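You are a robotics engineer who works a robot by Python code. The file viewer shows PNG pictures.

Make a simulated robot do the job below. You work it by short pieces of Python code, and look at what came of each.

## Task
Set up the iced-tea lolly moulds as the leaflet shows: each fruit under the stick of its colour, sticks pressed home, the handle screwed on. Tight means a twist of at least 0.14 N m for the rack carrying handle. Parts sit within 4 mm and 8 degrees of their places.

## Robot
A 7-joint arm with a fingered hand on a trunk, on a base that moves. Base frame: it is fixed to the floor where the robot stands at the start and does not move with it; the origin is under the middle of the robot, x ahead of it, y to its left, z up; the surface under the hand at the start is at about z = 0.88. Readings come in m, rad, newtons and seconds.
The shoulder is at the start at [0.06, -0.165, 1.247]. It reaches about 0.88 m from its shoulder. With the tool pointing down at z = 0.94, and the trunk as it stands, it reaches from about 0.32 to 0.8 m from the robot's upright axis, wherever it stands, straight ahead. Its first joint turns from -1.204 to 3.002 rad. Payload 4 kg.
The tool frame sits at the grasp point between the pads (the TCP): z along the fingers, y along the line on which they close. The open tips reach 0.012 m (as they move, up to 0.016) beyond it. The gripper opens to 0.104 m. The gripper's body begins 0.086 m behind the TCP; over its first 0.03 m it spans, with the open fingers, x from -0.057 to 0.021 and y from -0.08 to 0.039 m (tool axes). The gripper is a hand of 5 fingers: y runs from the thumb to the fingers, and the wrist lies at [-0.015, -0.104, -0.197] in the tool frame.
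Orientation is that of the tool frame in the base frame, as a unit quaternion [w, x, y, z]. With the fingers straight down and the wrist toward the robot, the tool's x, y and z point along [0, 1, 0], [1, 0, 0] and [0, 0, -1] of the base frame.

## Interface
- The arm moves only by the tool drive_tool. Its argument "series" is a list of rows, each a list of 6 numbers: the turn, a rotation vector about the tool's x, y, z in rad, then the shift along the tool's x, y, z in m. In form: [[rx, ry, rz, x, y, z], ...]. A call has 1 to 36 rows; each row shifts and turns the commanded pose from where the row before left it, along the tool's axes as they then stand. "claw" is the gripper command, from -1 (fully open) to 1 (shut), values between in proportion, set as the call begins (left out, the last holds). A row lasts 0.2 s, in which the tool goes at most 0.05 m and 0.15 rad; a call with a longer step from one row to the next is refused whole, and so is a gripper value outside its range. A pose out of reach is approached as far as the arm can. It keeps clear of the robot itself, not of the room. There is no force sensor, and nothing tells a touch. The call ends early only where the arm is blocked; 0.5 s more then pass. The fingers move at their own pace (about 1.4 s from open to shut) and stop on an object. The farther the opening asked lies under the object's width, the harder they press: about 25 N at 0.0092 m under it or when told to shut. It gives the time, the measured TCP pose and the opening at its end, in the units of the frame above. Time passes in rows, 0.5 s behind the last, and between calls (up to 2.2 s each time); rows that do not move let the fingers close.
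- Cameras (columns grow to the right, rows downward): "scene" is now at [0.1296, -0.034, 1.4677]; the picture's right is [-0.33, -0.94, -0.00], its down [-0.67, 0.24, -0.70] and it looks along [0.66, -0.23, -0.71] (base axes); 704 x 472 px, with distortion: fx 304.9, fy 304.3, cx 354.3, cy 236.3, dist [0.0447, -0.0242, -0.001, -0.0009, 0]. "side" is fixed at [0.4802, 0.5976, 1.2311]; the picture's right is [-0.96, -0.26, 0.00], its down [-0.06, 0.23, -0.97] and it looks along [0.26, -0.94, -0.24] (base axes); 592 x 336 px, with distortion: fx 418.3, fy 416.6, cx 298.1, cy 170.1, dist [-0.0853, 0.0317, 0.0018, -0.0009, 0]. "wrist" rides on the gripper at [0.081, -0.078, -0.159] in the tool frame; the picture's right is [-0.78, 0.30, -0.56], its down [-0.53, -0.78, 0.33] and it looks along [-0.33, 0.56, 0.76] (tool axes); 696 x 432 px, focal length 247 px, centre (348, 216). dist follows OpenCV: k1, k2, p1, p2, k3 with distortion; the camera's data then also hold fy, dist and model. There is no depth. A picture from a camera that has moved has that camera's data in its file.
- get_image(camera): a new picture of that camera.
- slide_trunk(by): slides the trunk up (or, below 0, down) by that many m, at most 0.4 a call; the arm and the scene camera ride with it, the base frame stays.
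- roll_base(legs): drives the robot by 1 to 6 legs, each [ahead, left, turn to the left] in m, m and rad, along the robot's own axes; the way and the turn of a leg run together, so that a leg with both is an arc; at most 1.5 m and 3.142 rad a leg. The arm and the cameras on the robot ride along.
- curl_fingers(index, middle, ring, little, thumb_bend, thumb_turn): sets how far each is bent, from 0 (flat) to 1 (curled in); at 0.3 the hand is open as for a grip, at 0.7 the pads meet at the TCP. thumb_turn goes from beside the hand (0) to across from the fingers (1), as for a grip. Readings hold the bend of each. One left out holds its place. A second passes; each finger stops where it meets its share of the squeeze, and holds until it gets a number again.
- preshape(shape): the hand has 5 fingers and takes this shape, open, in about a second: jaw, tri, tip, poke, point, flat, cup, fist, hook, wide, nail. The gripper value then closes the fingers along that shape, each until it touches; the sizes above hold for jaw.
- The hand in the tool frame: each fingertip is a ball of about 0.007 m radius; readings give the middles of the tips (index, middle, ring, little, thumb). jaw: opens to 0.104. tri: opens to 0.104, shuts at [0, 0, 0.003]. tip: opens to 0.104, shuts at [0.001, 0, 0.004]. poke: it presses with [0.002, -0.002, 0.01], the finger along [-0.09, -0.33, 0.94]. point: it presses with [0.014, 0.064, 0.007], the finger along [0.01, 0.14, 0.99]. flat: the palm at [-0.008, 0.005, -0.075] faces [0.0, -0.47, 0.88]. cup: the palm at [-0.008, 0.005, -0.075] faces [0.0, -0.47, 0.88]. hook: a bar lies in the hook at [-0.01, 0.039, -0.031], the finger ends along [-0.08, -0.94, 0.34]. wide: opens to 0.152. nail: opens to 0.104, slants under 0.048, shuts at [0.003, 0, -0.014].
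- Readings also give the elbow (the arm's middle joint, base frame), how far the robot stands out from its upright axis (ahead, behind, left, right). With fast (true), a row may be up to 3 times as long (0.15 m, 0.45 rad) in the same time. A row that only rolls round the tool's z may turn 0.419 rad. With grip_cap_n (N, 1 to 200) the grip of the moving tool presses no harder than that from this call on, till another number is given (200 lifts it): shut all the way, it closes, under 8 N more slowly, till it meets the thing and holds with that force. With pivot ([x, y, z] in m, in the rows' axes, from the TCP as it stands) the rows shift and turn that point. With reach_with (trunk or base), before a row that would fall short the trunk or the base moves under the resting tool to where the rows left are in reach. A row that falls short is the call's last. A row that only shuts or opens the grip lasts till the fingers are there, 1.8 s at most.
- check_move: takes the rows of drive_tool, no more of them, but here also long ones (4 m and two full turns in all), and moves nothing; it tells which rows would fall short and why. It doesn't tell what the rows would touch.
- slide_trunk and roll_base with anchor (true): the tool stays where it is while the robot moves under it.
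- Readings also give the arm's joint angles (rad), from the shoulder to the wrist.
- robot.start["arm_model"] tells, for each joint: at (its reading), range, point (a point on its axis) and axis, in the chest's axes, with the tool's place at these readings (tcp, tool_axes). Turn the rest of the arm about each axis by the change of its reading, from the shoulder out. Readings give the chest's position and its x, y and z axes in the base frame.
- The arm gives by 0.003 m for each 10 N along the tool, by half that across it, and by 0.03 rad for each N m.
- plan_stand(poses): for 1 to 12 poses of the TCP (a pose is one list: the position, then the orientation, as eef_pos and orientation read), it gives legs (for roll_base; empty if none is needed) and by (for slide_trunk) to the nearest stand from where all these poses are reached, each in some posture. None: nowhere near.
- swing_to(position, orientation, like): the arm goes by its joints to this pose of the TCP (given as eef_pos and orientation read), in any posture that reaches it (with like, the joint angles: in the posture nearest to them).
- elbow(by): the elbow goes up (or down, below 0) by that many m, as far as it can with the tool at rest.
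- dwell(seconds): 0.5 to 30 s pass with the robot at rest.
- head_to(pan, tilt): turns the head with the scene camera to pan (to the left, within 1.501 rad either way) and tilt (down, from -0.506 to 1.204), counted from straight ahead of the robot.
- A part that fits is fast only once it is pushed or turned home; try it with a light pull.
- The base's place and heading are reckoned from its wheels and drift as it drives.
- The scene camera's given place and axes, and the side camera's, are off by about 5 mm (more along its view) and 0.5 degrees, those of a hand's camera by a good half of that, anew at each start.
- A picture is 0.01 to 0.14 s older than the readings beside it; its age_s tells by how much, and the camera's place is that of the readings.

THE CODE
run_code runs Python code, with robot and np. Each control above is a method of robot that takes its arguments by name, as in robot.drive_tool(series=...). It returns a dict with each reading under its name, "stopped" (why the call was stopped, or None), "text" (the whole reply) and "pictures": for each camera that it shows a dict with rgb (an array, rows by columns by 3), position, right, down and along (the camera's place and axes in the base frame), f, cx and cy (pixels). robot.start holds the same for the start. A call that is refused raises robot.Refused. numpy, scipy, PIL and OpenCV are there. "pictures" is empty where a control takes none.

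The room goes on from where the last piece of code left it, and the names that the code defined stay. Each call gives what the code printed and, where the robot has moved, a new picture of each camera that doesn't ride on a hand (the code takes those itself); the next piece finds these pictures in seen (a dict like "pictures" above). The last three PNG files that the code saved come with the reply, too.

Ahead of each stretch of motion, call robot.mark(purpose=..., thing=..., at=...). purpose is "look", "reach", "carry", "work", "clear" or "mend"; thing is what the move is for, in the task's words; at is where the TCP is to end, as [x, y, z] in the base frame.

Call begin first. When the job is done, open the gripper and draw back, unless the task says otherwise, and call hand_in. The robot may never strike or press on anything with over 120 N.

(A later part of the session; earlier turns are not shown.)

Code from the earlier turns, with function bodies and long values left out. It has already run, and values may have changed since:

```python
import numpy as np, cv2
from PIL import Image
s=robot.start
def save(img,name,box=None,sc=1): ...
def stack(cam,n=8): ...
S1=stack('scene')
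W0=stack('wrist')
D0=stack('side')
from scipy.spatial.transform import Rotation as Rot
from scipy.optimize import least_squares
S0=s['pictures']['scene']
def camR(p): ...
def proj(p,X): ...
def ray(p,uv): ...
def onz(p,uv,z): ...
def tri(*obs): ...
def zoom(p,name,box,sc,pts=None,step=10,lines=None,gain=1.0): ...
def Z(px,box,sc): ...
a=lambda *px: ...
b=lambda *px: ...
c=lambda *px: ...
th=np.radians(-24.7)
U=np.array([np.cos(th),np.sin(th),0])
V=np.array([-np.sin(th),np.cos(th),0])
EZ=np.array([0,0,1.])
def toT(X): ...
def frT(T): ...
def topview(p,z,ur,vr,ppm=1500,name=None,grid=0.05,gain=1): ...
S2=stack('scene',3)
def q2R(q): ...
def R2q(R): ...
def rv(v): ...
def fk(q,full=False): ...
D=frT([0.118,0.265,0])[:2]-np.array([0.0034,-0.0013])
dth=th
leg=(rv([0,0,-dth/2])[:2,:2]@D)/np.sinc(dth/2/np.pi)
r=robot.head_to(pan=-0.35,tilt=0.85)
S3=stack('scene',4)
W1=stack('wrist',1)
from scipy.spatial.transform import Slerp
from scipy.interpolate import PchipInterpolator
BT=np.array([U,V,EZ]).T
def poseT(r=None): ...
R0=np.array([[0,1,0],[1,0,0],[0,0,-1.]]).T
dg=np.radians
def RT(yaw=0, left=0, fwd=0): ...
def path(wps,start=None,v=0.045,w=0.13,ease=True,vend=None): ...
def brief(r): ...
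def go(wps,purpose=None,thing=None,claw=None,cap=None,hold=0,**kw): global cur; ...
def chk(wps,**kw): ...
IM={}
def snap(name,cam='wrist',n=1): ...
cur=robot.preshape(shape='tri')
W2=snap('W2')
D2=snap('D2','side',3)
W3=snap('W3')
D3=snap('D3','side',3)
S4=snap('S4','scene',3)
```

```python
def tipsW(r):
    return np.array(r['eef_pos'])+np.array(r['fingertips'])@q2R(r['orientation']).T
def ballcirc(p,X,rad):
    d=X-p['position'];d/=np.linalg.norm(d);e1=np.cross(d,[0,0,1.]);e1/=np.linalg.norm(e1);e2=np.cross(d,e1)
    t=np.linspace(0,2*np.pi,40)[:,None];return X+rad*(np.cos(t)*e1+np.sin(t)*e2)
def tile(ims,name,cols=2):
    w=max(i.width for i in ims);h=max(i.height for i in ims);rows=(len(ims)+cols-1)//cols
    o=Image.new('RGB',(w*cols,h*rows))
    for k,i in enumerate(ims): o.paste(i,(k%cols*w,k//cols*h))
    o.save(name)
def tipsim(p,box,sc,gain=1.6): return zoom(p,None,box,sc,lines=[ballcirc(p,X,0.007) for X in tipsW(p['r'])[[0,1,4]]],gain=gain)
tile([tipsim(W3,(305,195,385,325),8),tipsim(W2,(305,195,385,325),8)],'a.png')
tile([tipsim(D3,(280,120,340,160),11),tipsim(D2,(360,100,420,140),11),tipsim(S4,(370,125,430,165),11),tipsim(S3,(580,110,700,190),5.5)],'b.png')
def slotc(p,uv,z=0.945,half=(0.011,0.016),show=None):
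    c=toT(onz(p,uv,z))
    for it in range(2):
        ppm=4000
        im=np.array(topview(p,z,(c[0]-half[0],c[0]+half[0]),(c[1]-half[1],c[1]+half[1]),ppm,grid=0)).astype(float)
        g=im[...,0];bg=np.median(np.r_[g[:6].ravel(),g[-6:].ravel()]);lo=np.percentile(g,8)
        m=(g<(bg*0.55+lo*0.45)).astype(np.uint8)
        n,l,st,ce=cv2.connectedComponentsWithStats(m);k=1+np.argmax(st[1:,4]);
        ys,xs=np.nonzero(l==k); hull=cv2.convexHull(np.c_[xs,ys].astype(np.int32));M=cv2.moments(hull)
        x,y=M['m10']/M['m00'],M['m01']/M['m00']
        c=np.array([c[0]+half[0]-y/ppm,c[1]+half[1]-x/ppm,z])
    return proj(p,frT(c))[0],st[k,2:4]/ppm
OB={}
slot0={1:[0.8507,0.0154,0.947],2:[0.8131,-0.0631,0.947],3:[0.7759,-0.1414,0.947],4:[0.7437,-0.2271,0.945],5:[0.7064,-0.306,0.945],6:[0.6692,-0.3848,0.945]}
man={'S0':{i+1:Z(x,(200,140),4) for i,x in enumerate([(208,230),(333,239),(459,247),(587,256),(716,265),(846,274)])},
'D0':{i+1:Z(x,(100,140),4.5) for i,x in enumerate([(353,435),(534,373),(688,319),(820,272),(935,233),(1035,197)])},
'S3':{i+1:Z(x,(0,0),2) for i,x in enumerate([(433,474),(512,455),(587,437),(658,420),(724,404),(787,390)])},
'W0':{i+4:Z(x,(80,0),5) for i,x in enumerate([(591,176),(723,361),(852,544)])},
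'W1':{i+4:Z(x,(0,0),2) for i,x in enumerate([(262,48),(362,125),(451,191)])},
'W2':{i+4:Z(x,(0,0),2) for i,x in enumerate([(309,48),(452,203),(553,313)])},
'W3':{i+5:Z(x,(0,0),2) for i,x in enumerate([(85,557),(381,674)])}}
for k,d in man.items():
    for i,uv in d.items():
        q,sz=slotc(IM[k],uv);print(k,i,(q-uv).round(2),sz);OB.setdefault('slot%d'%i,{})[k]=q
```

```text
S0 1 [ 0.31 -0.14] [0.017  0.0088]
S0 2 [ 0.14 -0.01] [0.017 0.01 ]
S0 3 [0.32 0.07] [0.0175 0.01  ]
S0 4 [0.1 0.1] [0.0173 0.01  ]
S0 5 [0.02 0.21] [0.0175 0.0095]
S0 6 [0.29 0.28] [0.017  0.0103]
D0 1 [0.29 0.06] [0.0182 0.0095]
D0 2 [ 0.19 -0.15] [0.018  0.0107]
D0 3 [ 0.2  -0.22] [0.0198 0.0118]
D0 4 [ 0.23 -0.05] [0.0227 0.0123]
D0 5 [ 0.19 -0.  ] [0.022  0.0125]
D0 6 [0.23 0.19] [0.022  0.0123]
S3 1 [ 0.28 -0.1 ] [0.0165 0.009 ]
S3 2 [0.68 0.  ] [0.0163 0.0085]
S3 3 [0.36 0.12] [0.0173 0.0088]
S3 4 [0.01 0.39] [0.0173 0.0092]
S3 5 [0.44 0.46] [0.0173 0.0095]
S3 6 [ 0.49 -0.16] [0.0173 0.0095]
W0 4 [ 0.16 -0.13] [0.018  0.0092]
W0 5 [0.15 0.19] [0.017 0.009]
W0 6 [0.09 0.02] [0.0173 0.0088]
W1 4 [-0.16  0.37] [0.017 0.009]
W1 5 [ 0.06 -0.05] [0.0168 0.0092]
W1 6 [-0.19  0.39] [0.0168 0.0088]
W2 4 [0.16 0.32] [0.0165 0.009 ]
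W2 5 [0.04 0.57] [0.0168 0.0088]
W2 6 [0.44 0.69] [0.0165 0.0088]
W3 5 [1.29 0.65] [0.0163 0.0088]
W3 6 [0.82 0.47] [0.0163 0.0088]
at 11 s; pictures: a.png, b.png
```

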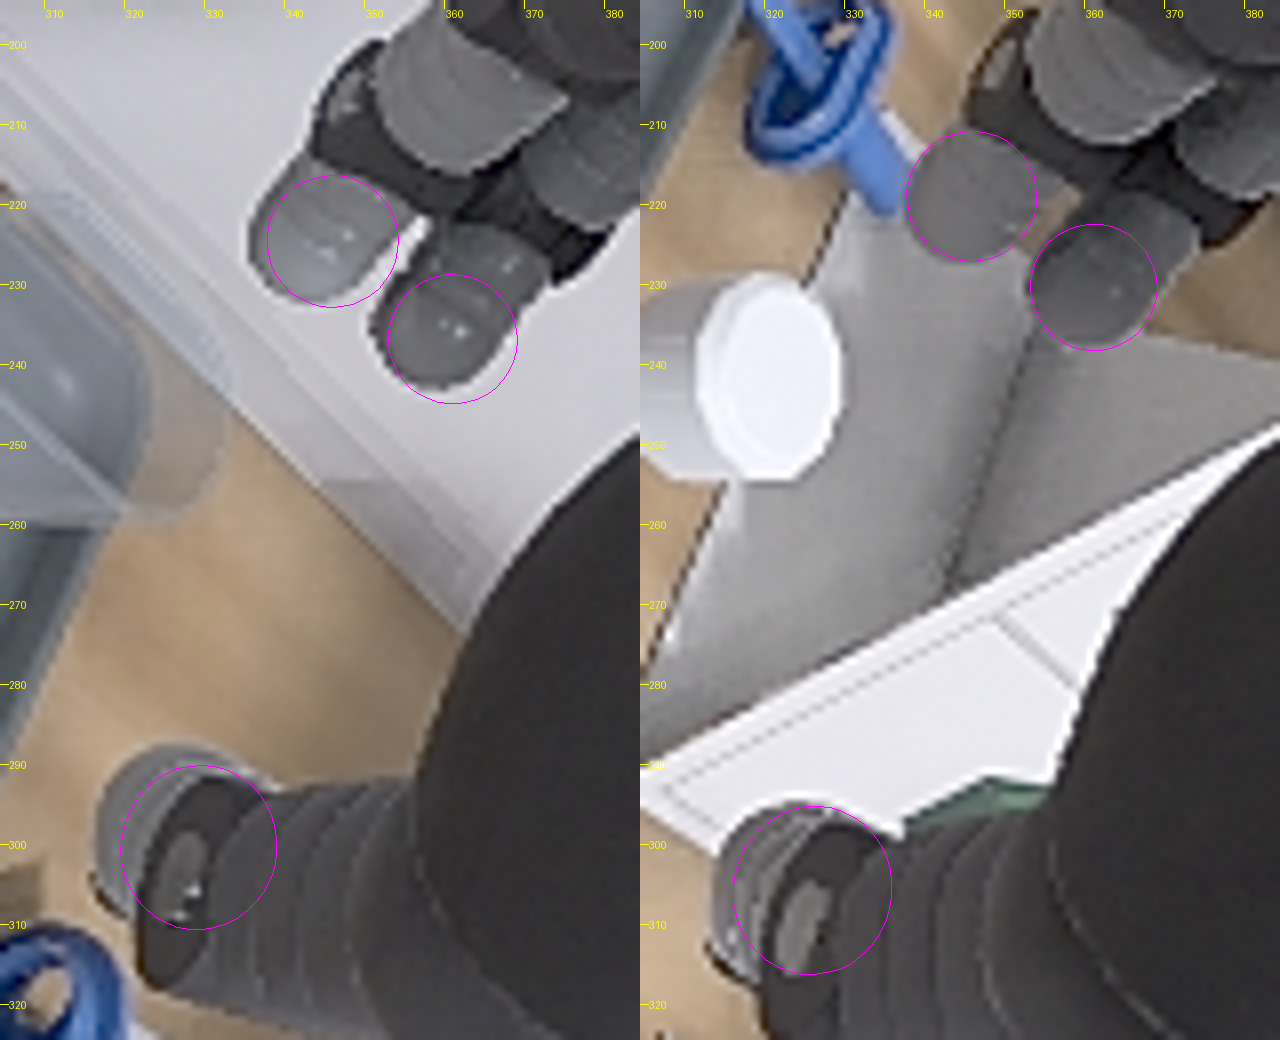

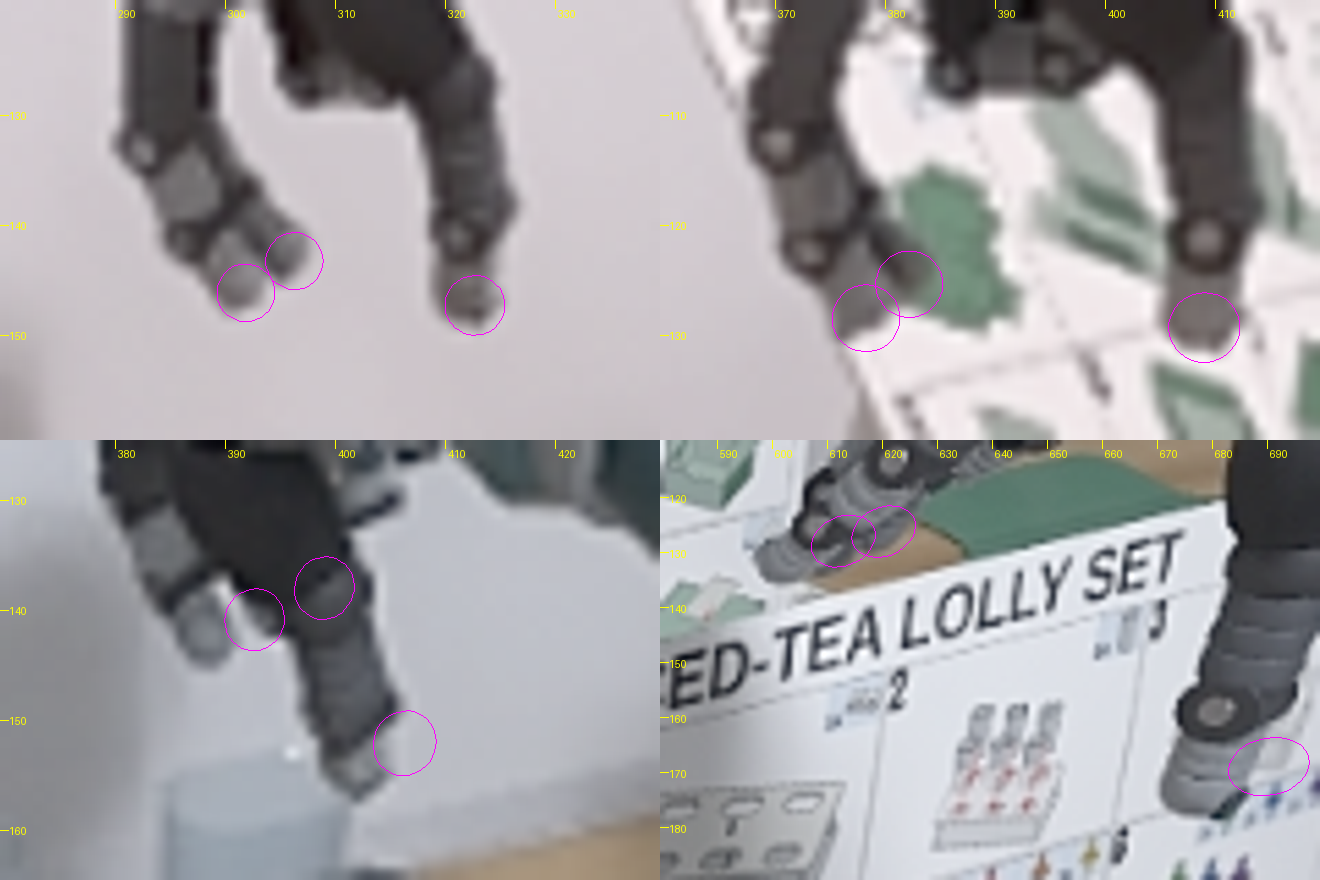

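```python
for k in ('W0','W1','W2','W3'):
    p=IM[k];r=p['r'];R=q2R(r['orientation']);print(k,R.T@(p['position']-r['eef_pos']),(camR(p)@R).ravel().round(4),p['age_s'])
g=robot.get_image(camera='wrist');print(g['text'],g['taken'])
W3b=snap('W3b');print(W3b['position'],W3['position'],np.abs(W3b['rgb'].astype(float)-W3['rgb']).mean())
tile([tipsim(W3,(305,195,385,325),8),tipsim(W3b,(305,195,385,325),8)],'a.png')
tile([zoom(W3,None,(225,300,285,400),7,gain=1.2),zoom(W2,None,(250,150,340,270),6,gain=1.2),zoom(W1,None,(215,90,315,190),7)],'b.png',3)
```

```text
W0 [ 0.0804 -0.078  -0.1606] [-0.7755  0.2985 -0.5563 -0.5357 -0.7774  0.3297 -0.334   0.5537  0.7628] 0.089
W1 [ 0.081  -0.0767 -0.1597] [-0.7756  0.2976 -0.5566 -0.5355 -0.7771  0.3309 -0.334   0.5546  0.7621] 0.098
W2 [ 0.0805 -0.079  -0.1597] [-0.7753  0.296  -0.558  -0.5347 -0.7778  0.3303 -0.3363  0.5544  0.7612] 0.105
W3 [ 0.0813 -0.079  -0.1593] [-0.7761  0.2981 -0.5558 -0.5359 -0.7763  0.332  -0.3325  0.5554  0.7622] 0.092
taken 
[ 0.7096 -0.3028  1.1524] [ 0.7096 -0.3028  1.1524] 15.342903008372357
at 11 s; pictures: a.png
```

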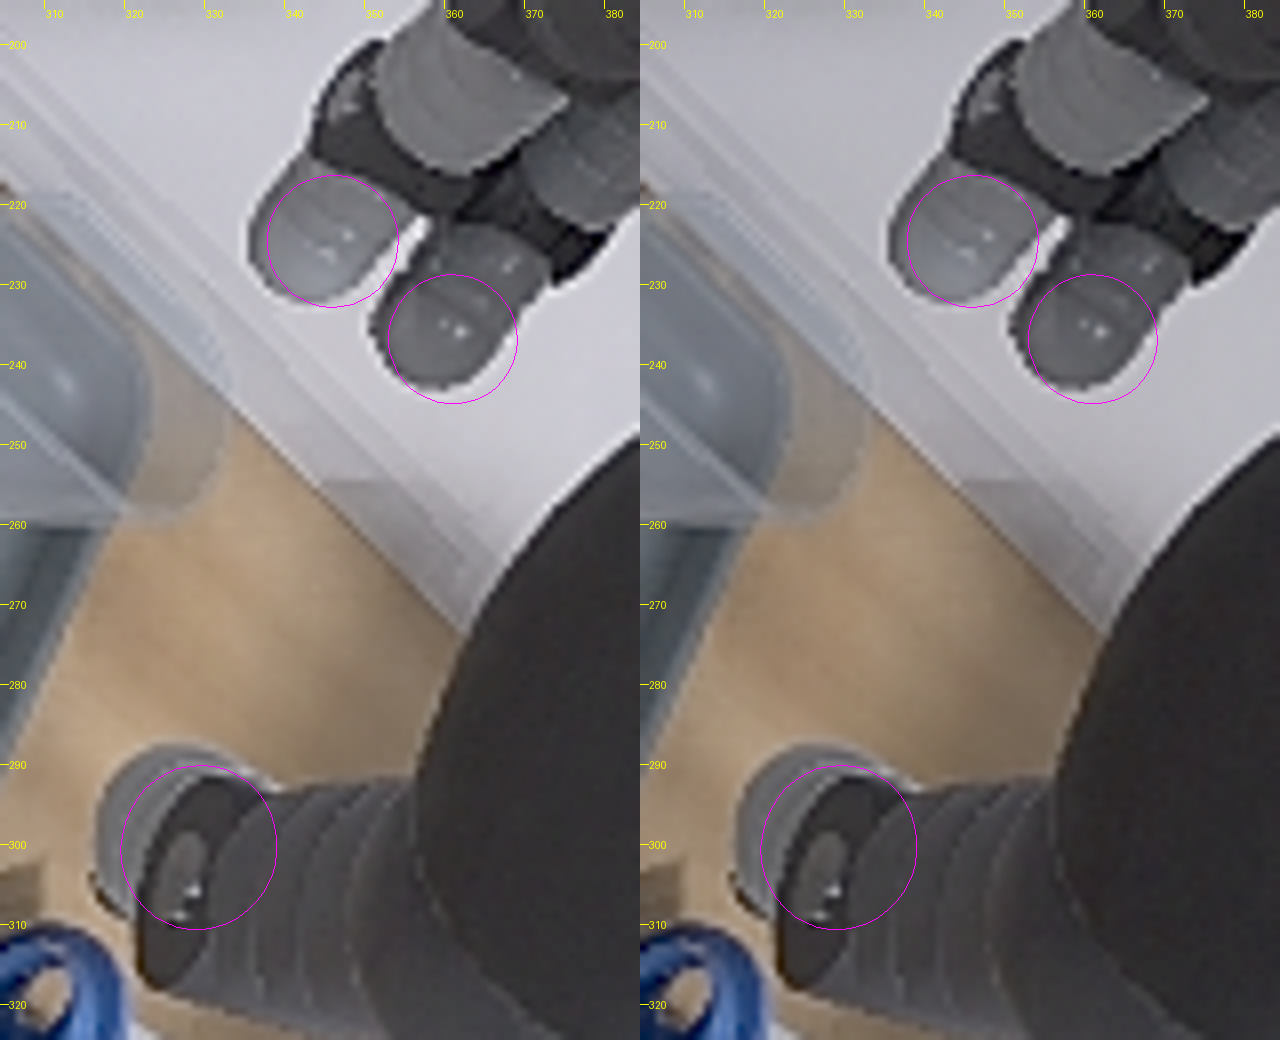

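```python
def ortho(M): u_,_,vt=np.linalg.svd(M);return u_@vt
TCp=np.array([0.0808,-0.0782,-0.1596]);TCR=ortho(np.mean([camR(IM[k])@q2R(IM[k]['r']['orientation']) for k in('W0','W1','W2','W3')],0))
def toolFromCam(p): R=ortho(camR(p)).T@TCR; return p['position']-R@TCp,R
def addob(n,**kw):
    for k,v in kw.items(): OB.setdefault(n,{})[k]=np.array(v,float)
z2=lambda *x:Z(x,(0,0),2)
A_=lambda *px:Z(px,(200,140),4);B_=lambda *px:Z(px,(100,140),4.5);C_=lambda *px:Z(px,(80,0),5)
addob('blue',S0=A_(514,409),D0=B_(929,445),W0=C_(262,212),S3=z2(655,514),W1=z2(123,112))
addob('knob',S0=A_(1008,296),D0=B_(1266,71),W0=C_(800,668),S3=z2(893,380),W1=z2(486,261),W2=(320.4,241.5))
addob('benchFR',S0=A_(914,291),D0=B_(1116,188),W0=C_(862,652),W2=z2(581,382),W3=z2(443,782))
addob('benchBR',W0=C_(962,624),W2=z2(607,340),W3=z2(509,654),W1=z2(504,210),S3=z2(813,372))
addob('benchFL',S0=A_(136,243),D0=B_(293,494),S3=z2(392,498))
addob('L_TL',S0=(571.5,202),S1=(362,187),D0=(449,100.5),W0=(275.5,212.5),S3=z2(1129,304),W1=z2(681,394))
addob('L_BL',S0=(535,353),S1=(394,315),D0=(497,210),W0=z2(256,654),S3=z2(1112,577),W1=z2(459,645))
addob('G_TL',S0=(508.5,135),S1=(298.5,147),D0=(361,97),W0=z2(744,240),S3=z2(943,199),W1=z2(726,162))
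addob('G_BL',S0=(486,261.5),S1=(331,259),W0=z2(498,441),S3=z2(951,446),W1=z2(543,410),W2=z2(604,583))
TIP=[('W3',0,(343.25,224.6)),('W3',1,(358.6,235.4)),('W3',4,(326.4,297.5)),('W2',1,(360.4,230.7)),('W2',4,(323.6,304.9)),
 ('D3',0,(301.05,145.4)),('D3',4,(321.6,146.3)),('D3',1,(305.2,142.8)),('D2',0,(377.5,127.7)),('D2',4,(408.9,128.8)),('S4',0,(388.3,142.7)),('S4',4,(401.8,154.3)),('S3',0,(601.7,131.3)),('S3',4,(678.6,172.8))]
WOF={'W3':'W3','W2':'W2','D3':'W3','D2':'W2','S4':'W3','S3':'W1'}
stand0={'S0','S1','S2','W0'}
CAL={'wrist':np.zeros(6),'scene':np.zeros(6),'side':np.zeros(6)};ST0=np.zeros(3);PE={}
def cor(p,cal=None,extra=None,st=None):
    c=(CAL[p['cam']] if cal is None else cal).copy()
    if extra is not None: c=c+extra
    R=ortho(camR(p));pos=p['position']+R.T@c[:3];R=rv(c[3:])@R
    if st is not None:
        Q=rv([0,0,st[2]]);pos=Q@pos+[st[0],st[1],0];R=R@Q.T
    o=dict(p);o.update(position=pos,right=R[0],down=R[1],along=R[2]);return o
def C(k): return cor(IM[k],extra=PE.get(k),st=ST0 if k in stand0 else None)
def BA(verbose=True):
    global ST0,PTS
    names=[n for n in OB if len(OB[n])>1];ims=sorted({k for n in names for k in OB[n]}|{t[0] for t in TIP});nim=[k for k in ims if IM[k]['cam']!='side']
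    x0=np.r_[CAL['wrist'],CAL['scene'],CAL['side'],ST0,np.zeros(6*len(nim)),np.ravel([tri(*[(C(k),uv) for k,uv in OB[n].items()])[0] for n in names])]
    tp=[]
    for k,i,uv in TIP:
        P,R=toolFromCam(IM[WOF[k]]);tp.append(P+R@np.array(IM[k]['r']['fingertips'][i]))
    def f(x,rep=False):
        cal={'wrist':x[:6],'scene':x[6:12],'side':x[12:18]};st=x[18:21];pe=dict(zip(nim,x[21:21+6*len(nim)].reshape(-1,6)));X=x[21+6*len(nim):].reshape(-1,3)
        cs={k:cor(IM[k],cal[IM[k]['cam']],pe.get(k),st if k in stand0 else None) for k in ims}
        res=[]
        for n,Xi in zip(names,X):
            sg=0.25 if n.startswith('slot') else 0.6
            e={k:proj(cs[k],Xi)[0]-uv for k,uv in OB[n].items()};res+=[v/sg for v in e.values()]
            if rep: print(n,toT(Xi),{k:v.round(1).tolist() for k,v in e.items()})
        for (k,i,uv),Xi in zip(TIP,tp):
            e=proj(cs[k],Xi)[0]-uv;res.append(e/0.6)
            if rep: print('tip',k,i,e.round(1),end='; ')
        res+=[x[:6]/np.r_[[.003]*3,[.005]*3],x[6:12]/np.r_[[.006]*3,[.009]*3],x[12:18]/np.r_[[.008]*3,[.012]*3],st/[.01,.01,.01]]
        res+=[v/np.r_[[.0005]*3,[.0012]*3] for v in pe.values()]
        return np.concatenate(res)
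    o=least_squares(f,x0,loss='soft_l1',f_scale=2,x_scale=0.001);x=o.x
    CAL.update(wrist=x[:6],scene=x[6:12],side=x[12:18]);ST0=x[18:21];PE.update(zip(nim,x[21:21+6*len(nim)].reshape(-1,6)))
    PTS=dict(zip(names,toT(x[21+6*len(nim):].reshape(-1,3))))
    if verbose: f(x,True)
    sd=np.sqrt(np.diag(np.linalg.inv(o.jac.T@o.jac)))
    print('\n',CAL,ST0,o.cost,'\nsd',sd[:6],sd[21+6*len(nim):][:18]);
    if verbose: print({k:(v*1000).round(1).tolist() for k,v in PE.items()})
BA()
```

```text
slot1 [0.7714 0.3626 0.9449] {'S0': [-0.0, -0.1], 'D0': [0.1, 0.1], 'S3': [-0.0, -0.1]}
slot2 [0.7701 0.2749 0.9453] {'S0': [0.1, -0.1], 'D0': [0.1, 0.1], 'S3': [-0.1, 0.0]}
slot3 [0.7692 0.1872 0.9457] {'S0': [-0.1, -0.0], 'D0': [-0.0, 0.0], 'S3': [0.1, -0.0]}
slot4 [0.7682 0.0999 0.9457] {'S0': [-0.1, 0.1], 'D0': [-0.0, 0.1], 'S3': [0.0, -0.0], 'W0': [0.0, -0.1], 'W1': [-0.0, -0.1], 'W2': [0.1, 0.1]}
slot5 [0.7675 0.0123 0.9455] {'S0': [0.0, 0.0], 'D0': [-0.1, -0.2], 'S3': [-0.0, -0.0], 'W0': [-0.0, 0.1], 'W1': [0.0, 0.1], 'W2': [0.0, -0.0], 'W3': [-0.0, -0.0]}
slot6 [ 0.7668 -0.0749  0.9456] {'S0': [-0.0, -0.0], 'D0': [-0.1, -0.2], 'S3': [-0.0, 0.0], 'W0': [-0.1, 0.1], 'W1': [-0.1, 0.2], 'W2': [-0.2, -0.1], 'W3': [0.1, 0.0]}
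blue [0.6699 0.1369 0.8945] {'S0': [0.2, 0.0], 'D0': [0.3, 0.3], 'W0': [0.1, -0.1], 'S3': [-0.1, -0.1], 'W1': [0.0, -0.2]}
knob [ 0.6706 -0.1535  1.0152] {'S0': [0.4, 0.9], 'D0': [0.0, 0.9], 'W0': [-0.3, -0.4], 'S3': [-0.1, 0.1], 'W1': [0.6, -0.9], 'W2': [0.2, 0.1]}
benchFR [ 0.7419 -0.1188  0.9462] {'S0': [0.6, 3.1], 'D0': [0.3, -0.2], 'W0': [0.6, -0.7], 'W2': [-0.2, -0.3], 'W3': [-0.0, 0.0]}
benchBR [ 0.7902 -0.1201  0.945 ] {'W0': [0.1, 0.1], 'W2': [0.1, -0.7], 'W3': [-0.1, 0.3], 'W1': [0.2, 0.9], 'S3': [-0.8, -0.3]}
benchFL [0.7488 0.4059 0.944 ] {'S0': [-0.1, 0.8], 'D0': [-0.7, -0.8], 'S3': [0.5, 0.5]}
L_TL [ 0.5715 -0.3083  1.1445] {'S0': [-0.1, -0.6], 'S1': [0.2, 0.0], 'D0': [-1.1, 1.5], 'W0': [-0.8, 0.5], 'S3': [0.2, -1.9], 'W1': [0.0, -0.2]}
L_BL [ 0.421  -0.3081  0.8895] {'S0': [-0.0, -0.1], 'S1': [-0.3, -0.2], 'D0': [1.2, 0.1], 'W0': [0.3, -0.3], 'S3': [0.2, 0.4], 'W1': [-0.0, -0.0]}
G_TL [ 0.7988 -0.261   1.1464] {'S0': [0.1, -0.4], 'S1': [-0.7, 0.1], 'D0': [0.1, 0.2], 'W0': [0.1, 0.4], 'S3': [0.5, 0.5], 'W1': [-0.1, -0.5]}
G_BL [ 0.6499 -0.2631  0.8876] {'S0': [0.1, -0.3], 'S1': [-0.2, -0.0], 'W0': [0.7, -0.2], 'S3': [0.4, 0.1], 'W1': [-0.2, 0.0], 'W2': [-0.5, 0.3]}
tip W3 0 [ 0.2 -1.2]; tip W3 1 [-0.3  0.2]; tip W3 4 [-0.3  0.4]; tip W2 1 [-0.3  0.1]; tip W2 4 [0.9 0.2]; tip D3 0 [-0.1  0. ]; tip D3 4 [0.2 0.3]; tip D3 1 [ 0.1 -0.3]; tip D2 0 [ 0.3 -0.2]; tip D2 4 [-0.3 -0.4]; tip S4 0 [0.1 0.1]; tip S4 4 [ 0.  -0.2]; tip S3 0 [1.  0.4]; tip S3 4 [-1.6 -0.1]; 
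 {'wrist': array([ 0.0011,  0.0012, -0.0021, -0.001 , -0.0005,  0.0059]), 'scene': array([ 0.0038, -0.0043, -0.0057,  0.0031, -0.0083,  0.0033]), 'side': array([ 0.0024, -0.0016,  0.0019,  0.0037, -0.0002,  0.0017])} [-0.001  -0.0003  0.003 ] 51.32344732466407 
sd [0.0007 0.0007 0.001  0.0019 0.0024 0.0021] [0.0016 0.0012 0.0018 0.0013 0.0012 0.0015 0.0011 0.0011 0.0013 0.0007 0.0009 0.001  0.0004 0.0008 0.0009 0.0004 0.0008 0.0008]
{'S0': [0.2, -0.0, -0.1, 0.1, -0.8, 0.1], 'S1': [-0.2, -0.0, 0.0, -0.2, 1.1, 0.1], 'S3': [0.0, 0.0, 0.1, 0.2, -0.2, -0.1], 'S4': [0.0, -0.0, -0.0, -0.1, -0.2, -0.0], 'W0': [-0.1, 0.1, 0.1, -0.3, -0.3, -0.3], 'W1': [0.0, 0.0, 0.1, 0.6, -0.1, 0.5], 'W2': [0.1, -0.2, 0.0, -0.4, 0.3, -0.1], 'W3': [0.0, 0.1, -0.2, 0.1, 0.1, 0.2]}
at 11 s; pictures: none, as the robot has not moved
```

```python
from scipy.ndimage import map_coordinates,gaussian_filter
def rrect(L,W,r,n=60):
    # rounded rectangle, L along v, W along u; returns points (u,v) and outward normals; fixed topology
    pts=[];nr=[];k=n//4;a=max(L/2-r,0);b=max(W/2-r,0)
    cs=[(b,a),(-b,a),(-b,-a),(b,-a)]
    for i,c in enumerate(cs):
        for t in np.linspace(0,np.pi/2,k//2+1)[:-1]+i*np.pi/2:
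            d=np.array([np.cos(t),np.sin(t)]);pts.append(c+r*d);nr.append(d)
        d=np.array([np.cos((i+1)*np.pi/2),np.sin((i+1)*np.pi/2)]);c2=cs[(i+1)%4]
        for t in np.linspace(0,1,k-k//2+1)[:-1]:
            pts.append(np.array(c)*(1-t)+np.array(c2)*t+r*d);nr.append(d)
    return np.array(pts),np.array(nr)
def stad(L,W,n=12,m=5):
    a=(L-W)/2;pts=[];nr=[]
    for sg in(1,-1):
        for t in np.linspace(0,np.pi,n,endpoint=False):
            d=sg*np.array([np.cos(t),np.sin(t)]);pts.append(np.array([0,sg*a])+W/2*d);nr.append(d)
        for t in np.linspace(1,-1,m,endpoint=False): pts.append([-sg*W/2,sg*a*t]);nr.append([-sg,0])
    return np.array(pts),np.array(nr)
def place(sh,c,yaw,z):
    Q=rv([0,0,yaw]);p=np.c_[sh[0],np.zeros(len(sh[0]))]@Q.T+[c[0],c[1],z];return p,np.c_[sh[1],np.zeros(len(p))]@Q.T
def handmask(p,uv):
    if p['cam']!='wrist': return np.ones(len(uv),bool)
    poly=np.array([(330,215),(365,172),(440,162),(580,260),(696,280),(696,432),(480,432),(425,315),(375,340),(300,360),(305,285),(350,280),(345,245)],np.float32)
    return np.array([cv2.pointPolygonTest(poly,(float(u),float(v)),False)<0 for u,v in uv])
def edgefit(model,x0,cams,free=None,wins=(3,2,1.5),prior=None,mask=True,minG=2.0,chan=None,sig=0.6):
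    # model(x,camposT)-> pts(T), normals(T), use-mask, polarity(+1: brighter outside,-1: darker outside,0)
    x=np.array(x0,float);free=list(range(len(x))) if free is None else free
    G=[gaussian_filter((chan(p['rgb'].astype(float)) if chan else p['rgb'].astype(float).mean(2)),sig) for p in cams]
    for w in wins:
        data=[]
        for p,g in zip(cams,G):
            cp=toT(p['position']);X,N,use,pol=model(x,cp);Xb=frT(X);uv=proj(p,Xb)
            tg=np.roll(X,-1,0)-np.roll(X,1,0) if N is None else np.cross(N,[0,0,1.])
            t2=proj(p,frT(X+1e-4*tg))-uv;n2=np.c_[t2[:,1],-t2[:,0]];n2/=np.linalg.norm(n2,axis=1,keepdims=True)+1e-12
            n2*=np.sign(((proj(p,frT(X+1e-4*N))-uv)*n2).sum(1))[:,None]
            H_,W_=g.shape;use=use&(uv[:,0]>4)&(uv[:,0]<W_-5)&(uv[:,1]>4)&(uv[:,1]<H_-5)&((Xb-p['position'])@p['along']>0.02)
            if mask: use=use&handmask(p,uv)
            sN=np.arange(-w,w+.01,0.1);q=uv[:,None]+sN[None,:,None]*n2[:,None]
            smp=lambda q:map_coordinates(g,[q[...,1],q[...,0]],order=3,mode='nearest',prefilter=False)
            gr=smp(q+.5*n2[:,None])-smp(q-.5*n2[:,None]);pol=np.broadcast_to(pol,len(X))[:,None]
            gr=np.where(pol==0,np.abs(gr),gr*pol);j=gr.argmax(1);use=use&(j>0)&(j<len(sN)-1)&(gr.max(1)>minG)
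            data.append((p,cp,use,n2,uv+sN[j][:,None]*n2))
        def f(y):
            xx=x.copy();xx[free]=y
            r=[((proj(p,frT(model(xx,cp)[0]))-tq)*n2).sum(1)[use] for p,cp,use,n2,tq in data]
            if prior is not None: r.append(((xx-np.array(x0))/prior)[free]*0.4)
            return np.concatenate(r)
        o=least_squares(f,x[free],loss='cauchy',f_scale=0.4,x_scale=0.001);x[free]=o.x
    print('n',[int(d[2].sum()) for d in data],'med',np.median(np.abs(o.fun)).round(2))
    return x
def rackmodel(x,cp):
    u,v,z,yaw,L,W,r,pu,pv,hl,hw=x;Q=rv([0,0,yaw]);Ps=[];Ns=[];us=[];po=[]
    P,N=place(rrect(L,W,r,120),(u,v),yaw,z);Ps.append(P);Ns.append(N);us.append(((P-cp)*N).sum(1)>0.0);po.append(-np.ones(len(P)))
    for i in(1,-1):
        for j in(1,0,-1):
            c=np.array([u,v,0])+Q@[i*pu/2,j*pv,0];P,N=place(stad(hl,hw),c,yaw,z);Ps.append(P);Ns.append(N);us.append(((P-cp)*N).sum(1)<0.02);po.append(np.ones(len(P)))
    return np.vstack(Ps),np.vstack(Ns),np.concatenate(us),np.concatenate(po)
cams=[C(k) for k in('W0','W1','W2','S0','S3','S1','D0')]
Xs=[tri((C('W1'),z2(*a_)),(C('S3'),z2(*b_)),(C('S0'),A_(*c_)))[0] for a_,b_,c_ in (((264,339),(869,520),(849,538)),((159,427),(912,584),(855,673)),((477,461),(1002,481),(1171,565)),((416,551),(1054,538),(1210,705)))]
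print(toT(np.array(Xs)))
c0=toT(np.mean(Xs,0))
RK=edgefit(rackmodel,[*c0,-0.01,0.27,0.143,0.012,0.085,0.085,0.051,0.03],cams,wins=(4,3,2,1.5));print(RK)
def racklines(x):
    X=frT(rackmodel(x,np.zeros(3))[0]);return [X[:120]]+[np.r_[h,h[:1]] for h in X[120:].reshape(6,-1,3)]
zoom(C('W1'),'a.png',(10,130,280,320),5,lines=racklines(RK));zoom(C('W2'),'b.png',(0,250,330,432),4,lines=racklines(RK))
```

```text
[[ 0.5459 -0.0684  0.9451]
 [ 0.4624 -0.0683  0.9452]
 [ 0.5452 -0.2369  0.9444]
 [ 0.4621 -0.2373  0.9445]]
n [174, 195, 86, 168, 167, 184, 164] med 0.11
[ 0.5042 -0.1536  0.9445  0.      0.2678  0.139   0.0117  0.0836  0.0846  0.052   0.0294]
at 11 s; pictures: a.png, b.png
```

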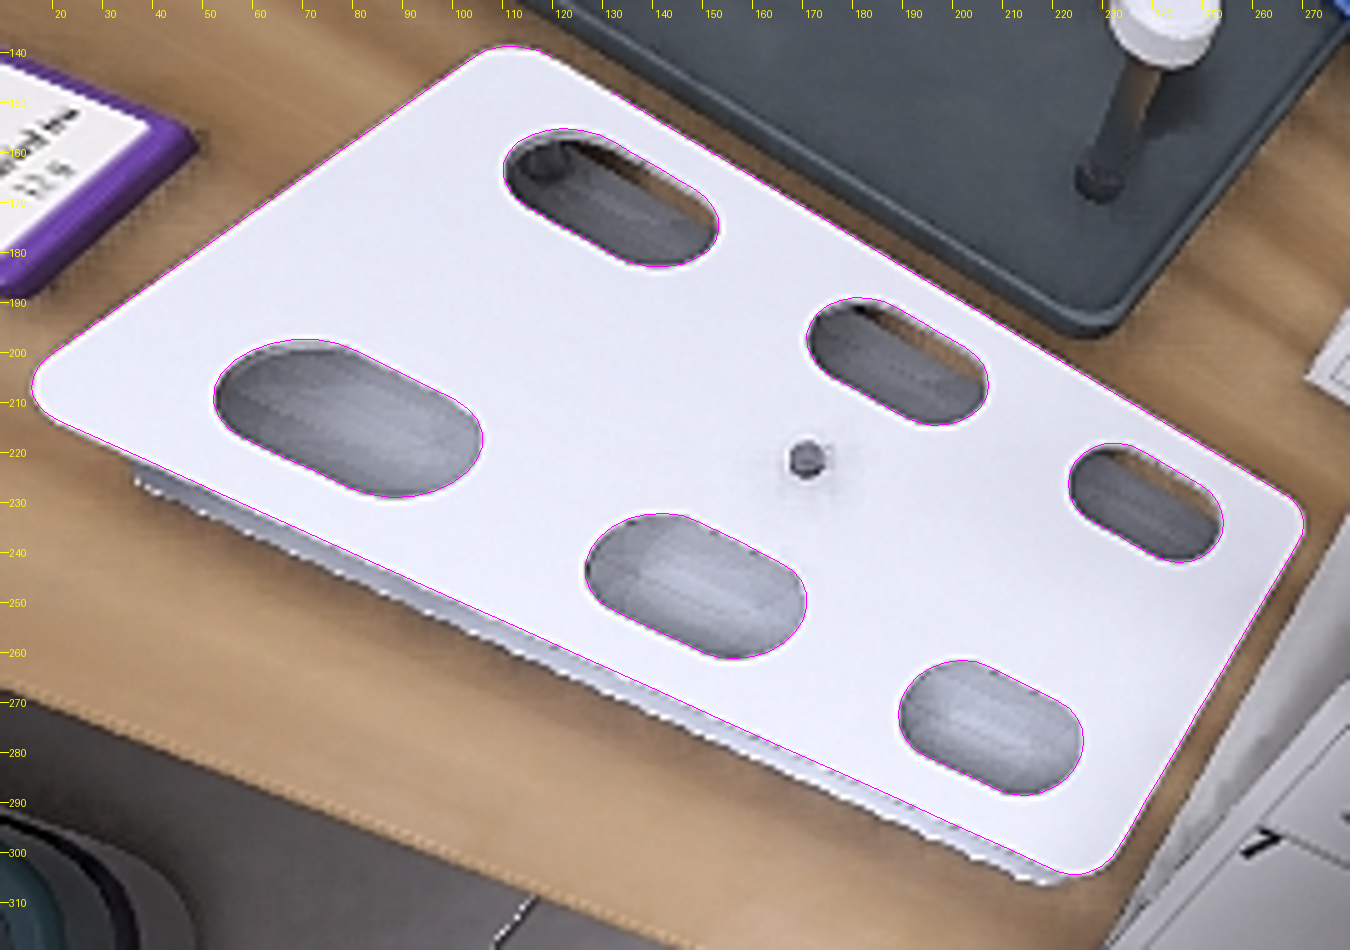

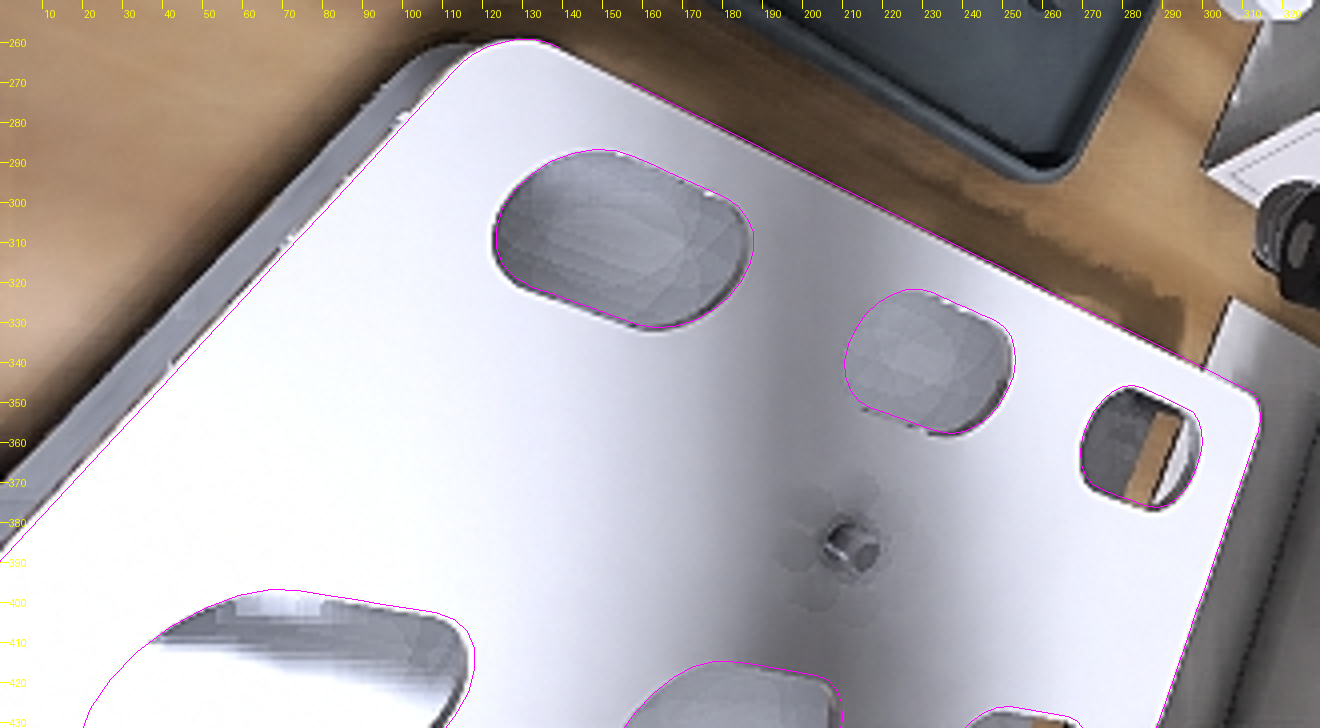

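```python
def ringmodel(x,cp):
    u,v,z,yaw,pv,L,W,t=x;Q=rv([0,0,yaw]);Ps=[];Ns=[];us=[];po=[]
    for j in range(6):
        c=np.array([u,v,0])+Q@[0,j*pv,0]
        P,N=place(stad(L,W),c,yaw,z);d=((P-cp)*N).sum(1)/np.linalg.norm(P-cp,axis=1);Ps.append(P);Ns.append(N);us.append((d>-0.1)&(d<0.2));po.append(-np.ones(len(P)))
        P,N=place(stad(L-2*t,W-2*t),c,yaw,z);d=((P-cp)*N).sum(1)/np.linalg.norm(P-cp,axis=1);Ps.append(P);Ns.append(N);us.append(d<0);po.append(np.ones(len(P)))
    return np.vstack(Ps),np.vstack(Ns),np.concatenate(us),np.concatenate(po)
a6=toT(tri((C('W3'),z2(633,478)),(C('D0'),B_(926,96)),(C('S0'),A_(910,137)),(C('W2'),z2(673,256)))[0]);a1=toT(tri((C('D0'),B_(284,266)),(C('S0'),A_(310,101)),(C('S3'),z2(459,378)))[0]);print(a6,a1)
RG=edgefit(ringmodel,[a6[0],a6[1],0.897,-0.0105,0.0876,0.054,0.032,0.004],[C(k) for k in('W0','W1','W2','W3','S0','S3')],wins=(4,3,2),chan=lambda a:a[...,0]-a[...,2]);print(RG)
def cupmodel(x,cp,bottom=False):
    u,v,z,yaw,L,W,dl,zb=x
    P,N=place(stad(L,W),(u,v),yaw,z);d=((P-cp)*N).sum(1)/np.linalg.norm(P-cp,axis=1)
    return P,N,d>-0.05,0
def cuplines(x):
    u,v,z,yaw,L,W,dl,zb=x;a=frT(place(stad(L,W),(u,v),yaw,z)[0]);b=frT(place(stad(L-dl,W-dl),(u,v),yaw,zb)[0]);return [np.r_[a,a[:1]],np.r_[b,b[:1]]]
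CU={}
for j in range(6):
    c=np.array([RG[0],RG[1],0])+rv([0,0,RG[3]])@[0,j*RG[4],0]
    CU[j]=edgefit(cupmodel,[c[0],c[1],a6[2],-0.0105,0.05,0.028,0.006,0.888],[C(k) for k in('W0','W1','W2','W3','W3b','S0','S3','D0')],free=[0,1,2,4,5],wins=(2.5,1.5),minG=1.0,prior=np.array([.002,.002,.003,.05,.002,.002,1,1]));print(c,CU[j])
L=[np.r_[h,h[:1]] for h in frT(ringmodel(RG,np.zeros(3))[0]).reshape(12,-1,3)[::2]]+sum([cuplines(CU[j]) for j in CU],[])
zoom(C('W3'),'a.png',(50,20,350,280),4.5,lines=L);zoom(C('D0'),'b.png',(130,145,330,260),7,lines=L)
```

```text
[ 0.8797 -0.1172  0.9785] [0.8874 0.3164 0.9776]
n [94, 75, 63, 65, 118, 118] med 0.21
[ 0.8804 -0.1194  0.8973 -0.0071  0.0872  0.057   0.037   0.0058]
n [18, 18, 18, 18, 19, 18, 18, 17] med 0.22
[ 0.8804 -0.1194  0.    ] [ 0.8822 -0.1194  0.9773 -0.0105  0.0504  0.0262  0.006   0.888 ]
n [18, 17, 18, 17, 16, 18, 17, 18] med 0.18
[ 0.881  -0.0322  0.    ] [ 0.882  -0.0324  0.9768 -0.0105  0.0515  0.0299  0.006   0.888 ]
n [18, 8, 11, 19, 18, 18, 18, 18] med 0.19
[0.8816 0.055  0.    ] [ 0.8826  0.0553  0.9768 -0.0105  0.0514  0.0299  0.006   0.888 ]
n [7, 0, 0, 0, 0, 18, 17, 17] med 0.09
[0.8823 0.1422 0.    ] [ 0.8838  0.1428  0.9767 -0.0105  0.0502  0.0285  0.006   0.888 ]
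n [0, 0, 0, 0, 0, 18, 18, 17] med 0.1
[0.8829 0.2294 0.    ] [ 0.8841  0.2304  0.9769 -0.0105  0.05    0.0286  0.006   0.888 ]
n [0, 0, 0, 0, 0, 17, 17, 18] med 0.11
[0.8835 0.3166 0.    ] [ 0.8855  0.318   0.9768 -0.0105  0.0495  0.0282  0.006   0.888 ]
at 11 s; pictures: a.png, b.png
```

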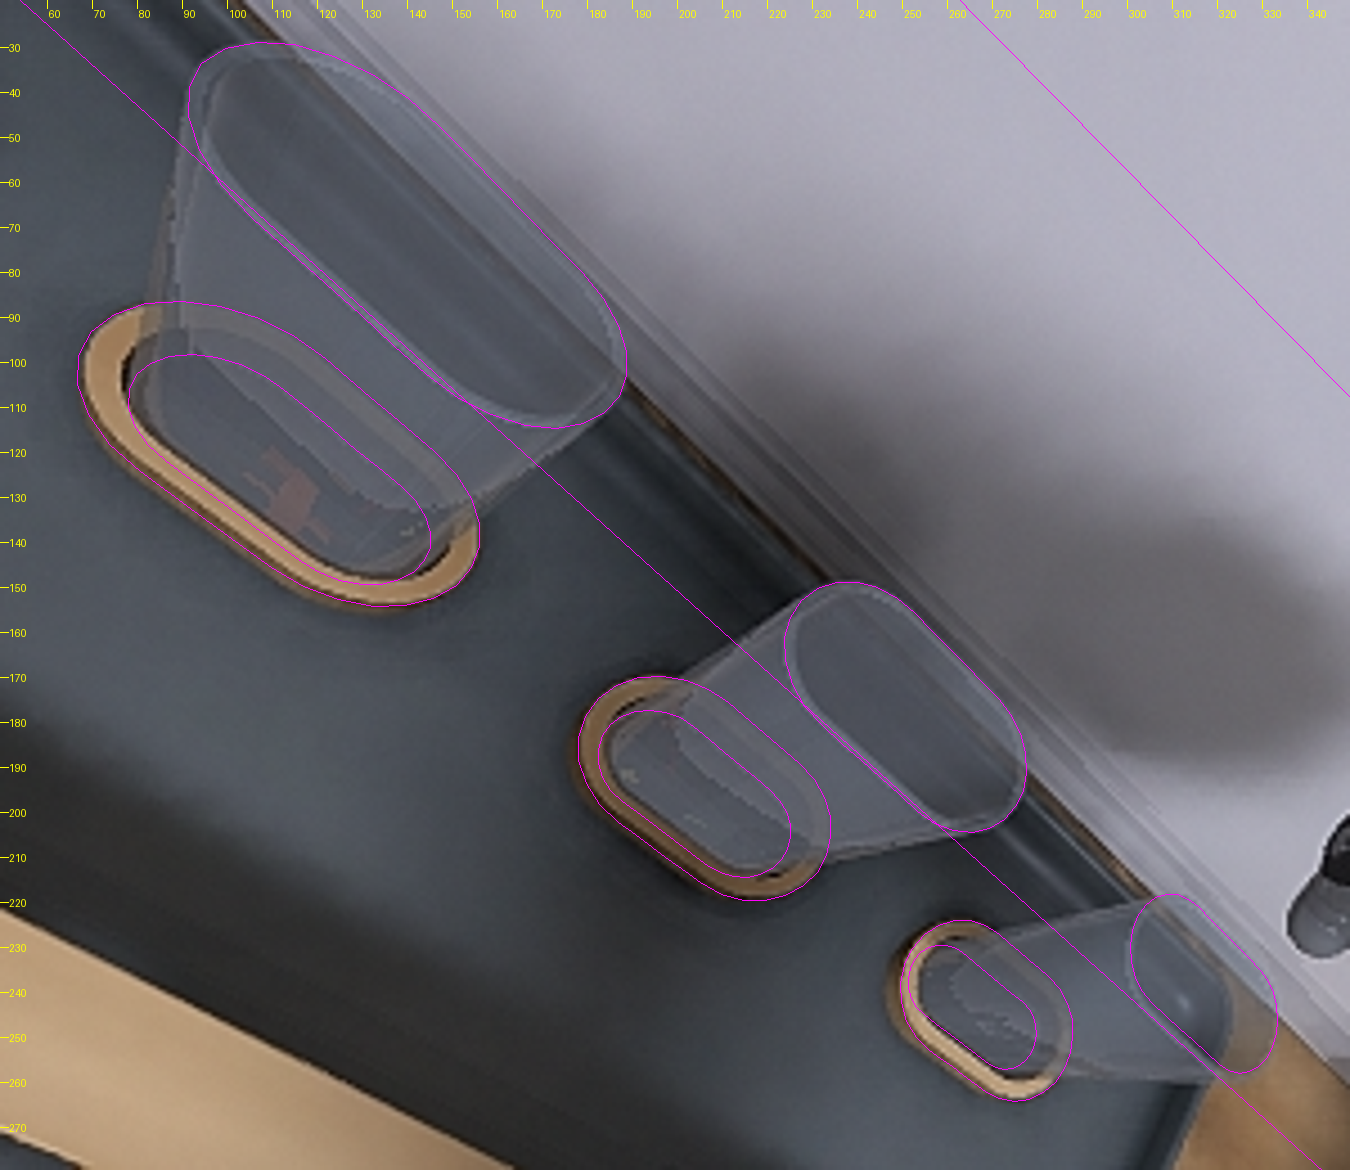

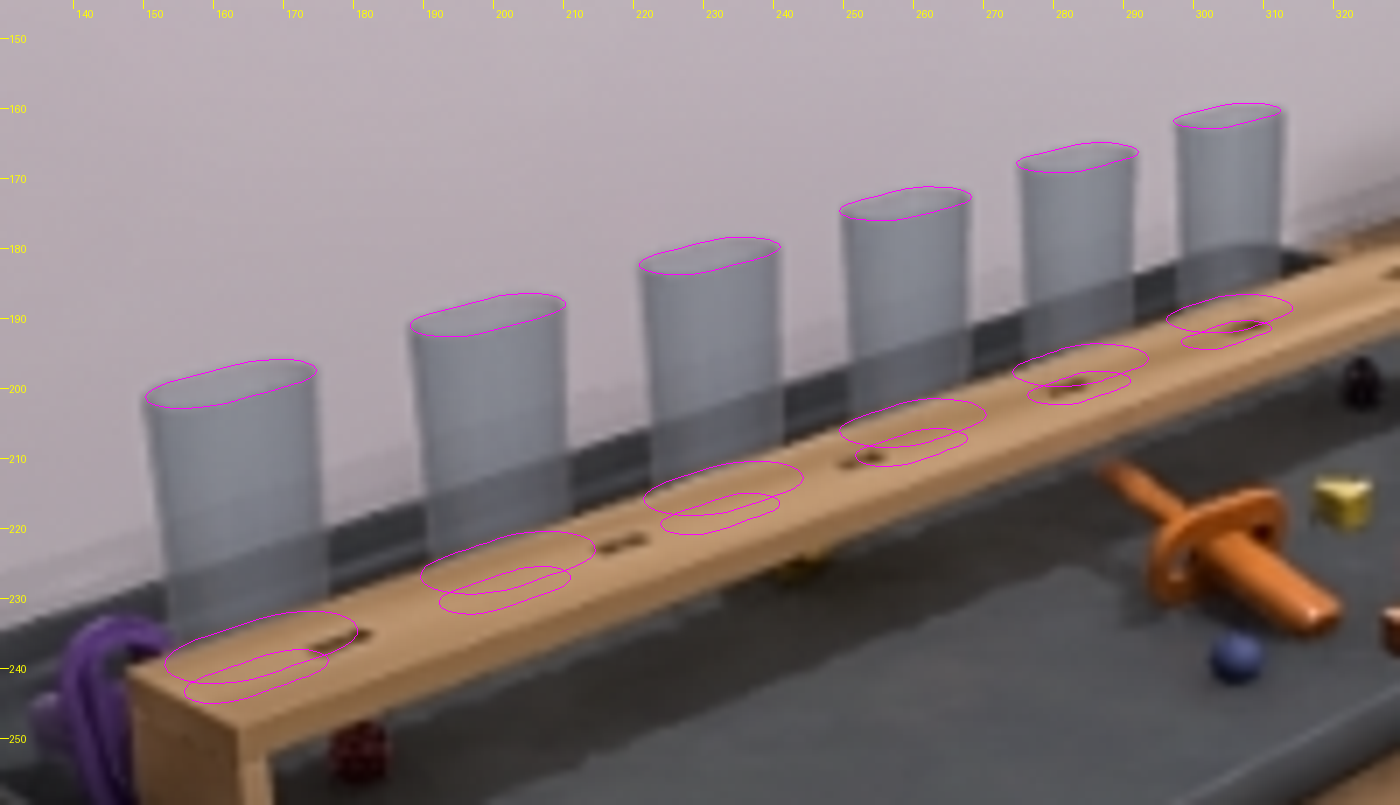

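```python
for z in(0.880,0.884,0.888):
    print(z,'wall',toT(onz(C('W3'),[z2(668,487),z2(745,565),z2(880,715)],z))[:,0],toT(onz(C('W1'),[z2(602,218),z2(650,258)],z))[:,0],toT(onz(C('S3'),[z2(200,461),z2(380,418),z2(880,317)],z))[:,0],toT(onz(C('D0'),[(20,283),(90,260)],z))[:,0])
def baselines(z): return frT(place(rrect(RK[4],RK[5],RK[6],120),RK[:2],RK[3],z)[0])
tile([zoom(C('D0'),None,(380,200,500,260),10,lines=[baselines(0.888)]),zoom(C('S3'),None,(395,255,555,335),7.5,lines=[baselines(0.888)])],'a.png',1)
def edgeu(x,cp):
    v=np.linspace(-0.25,0.6,80);P=np.c_[x[0]+x[2]*v,v,np.full(80,x[1])];return P,np.tile([-1.,0,0],(80,1)),np.ones(80,bool),-1
print(edgefit(edgeu,[0.384,0.884,0],[C(k) for k in('W0','W1','S0','S3','S1','D0')],chan=lambda a:a[...,0]))
```

```text
0.88 wall [0.9585 0.957  0.9358] [0.9536 0.9528] [0.9579 0.9667 0.9452] [0.9374 0.9341]
0.884 wall [0.9558 0.9543 0.9334] [0.949  0.9482] [0.953  0.9618 0.9405] [0.9288 0.9256]
0.888 wall [0.953  0.9515 0.931 ] [0.9444 0.9436] [0.9481 0.9568 0.9357] [0.9203 0.9171]
n [12, 21, 80, 70, 40, 48] med 0.2
[0.3836 0.8808 0.0012]
at 11 s; pictures: a.png
```

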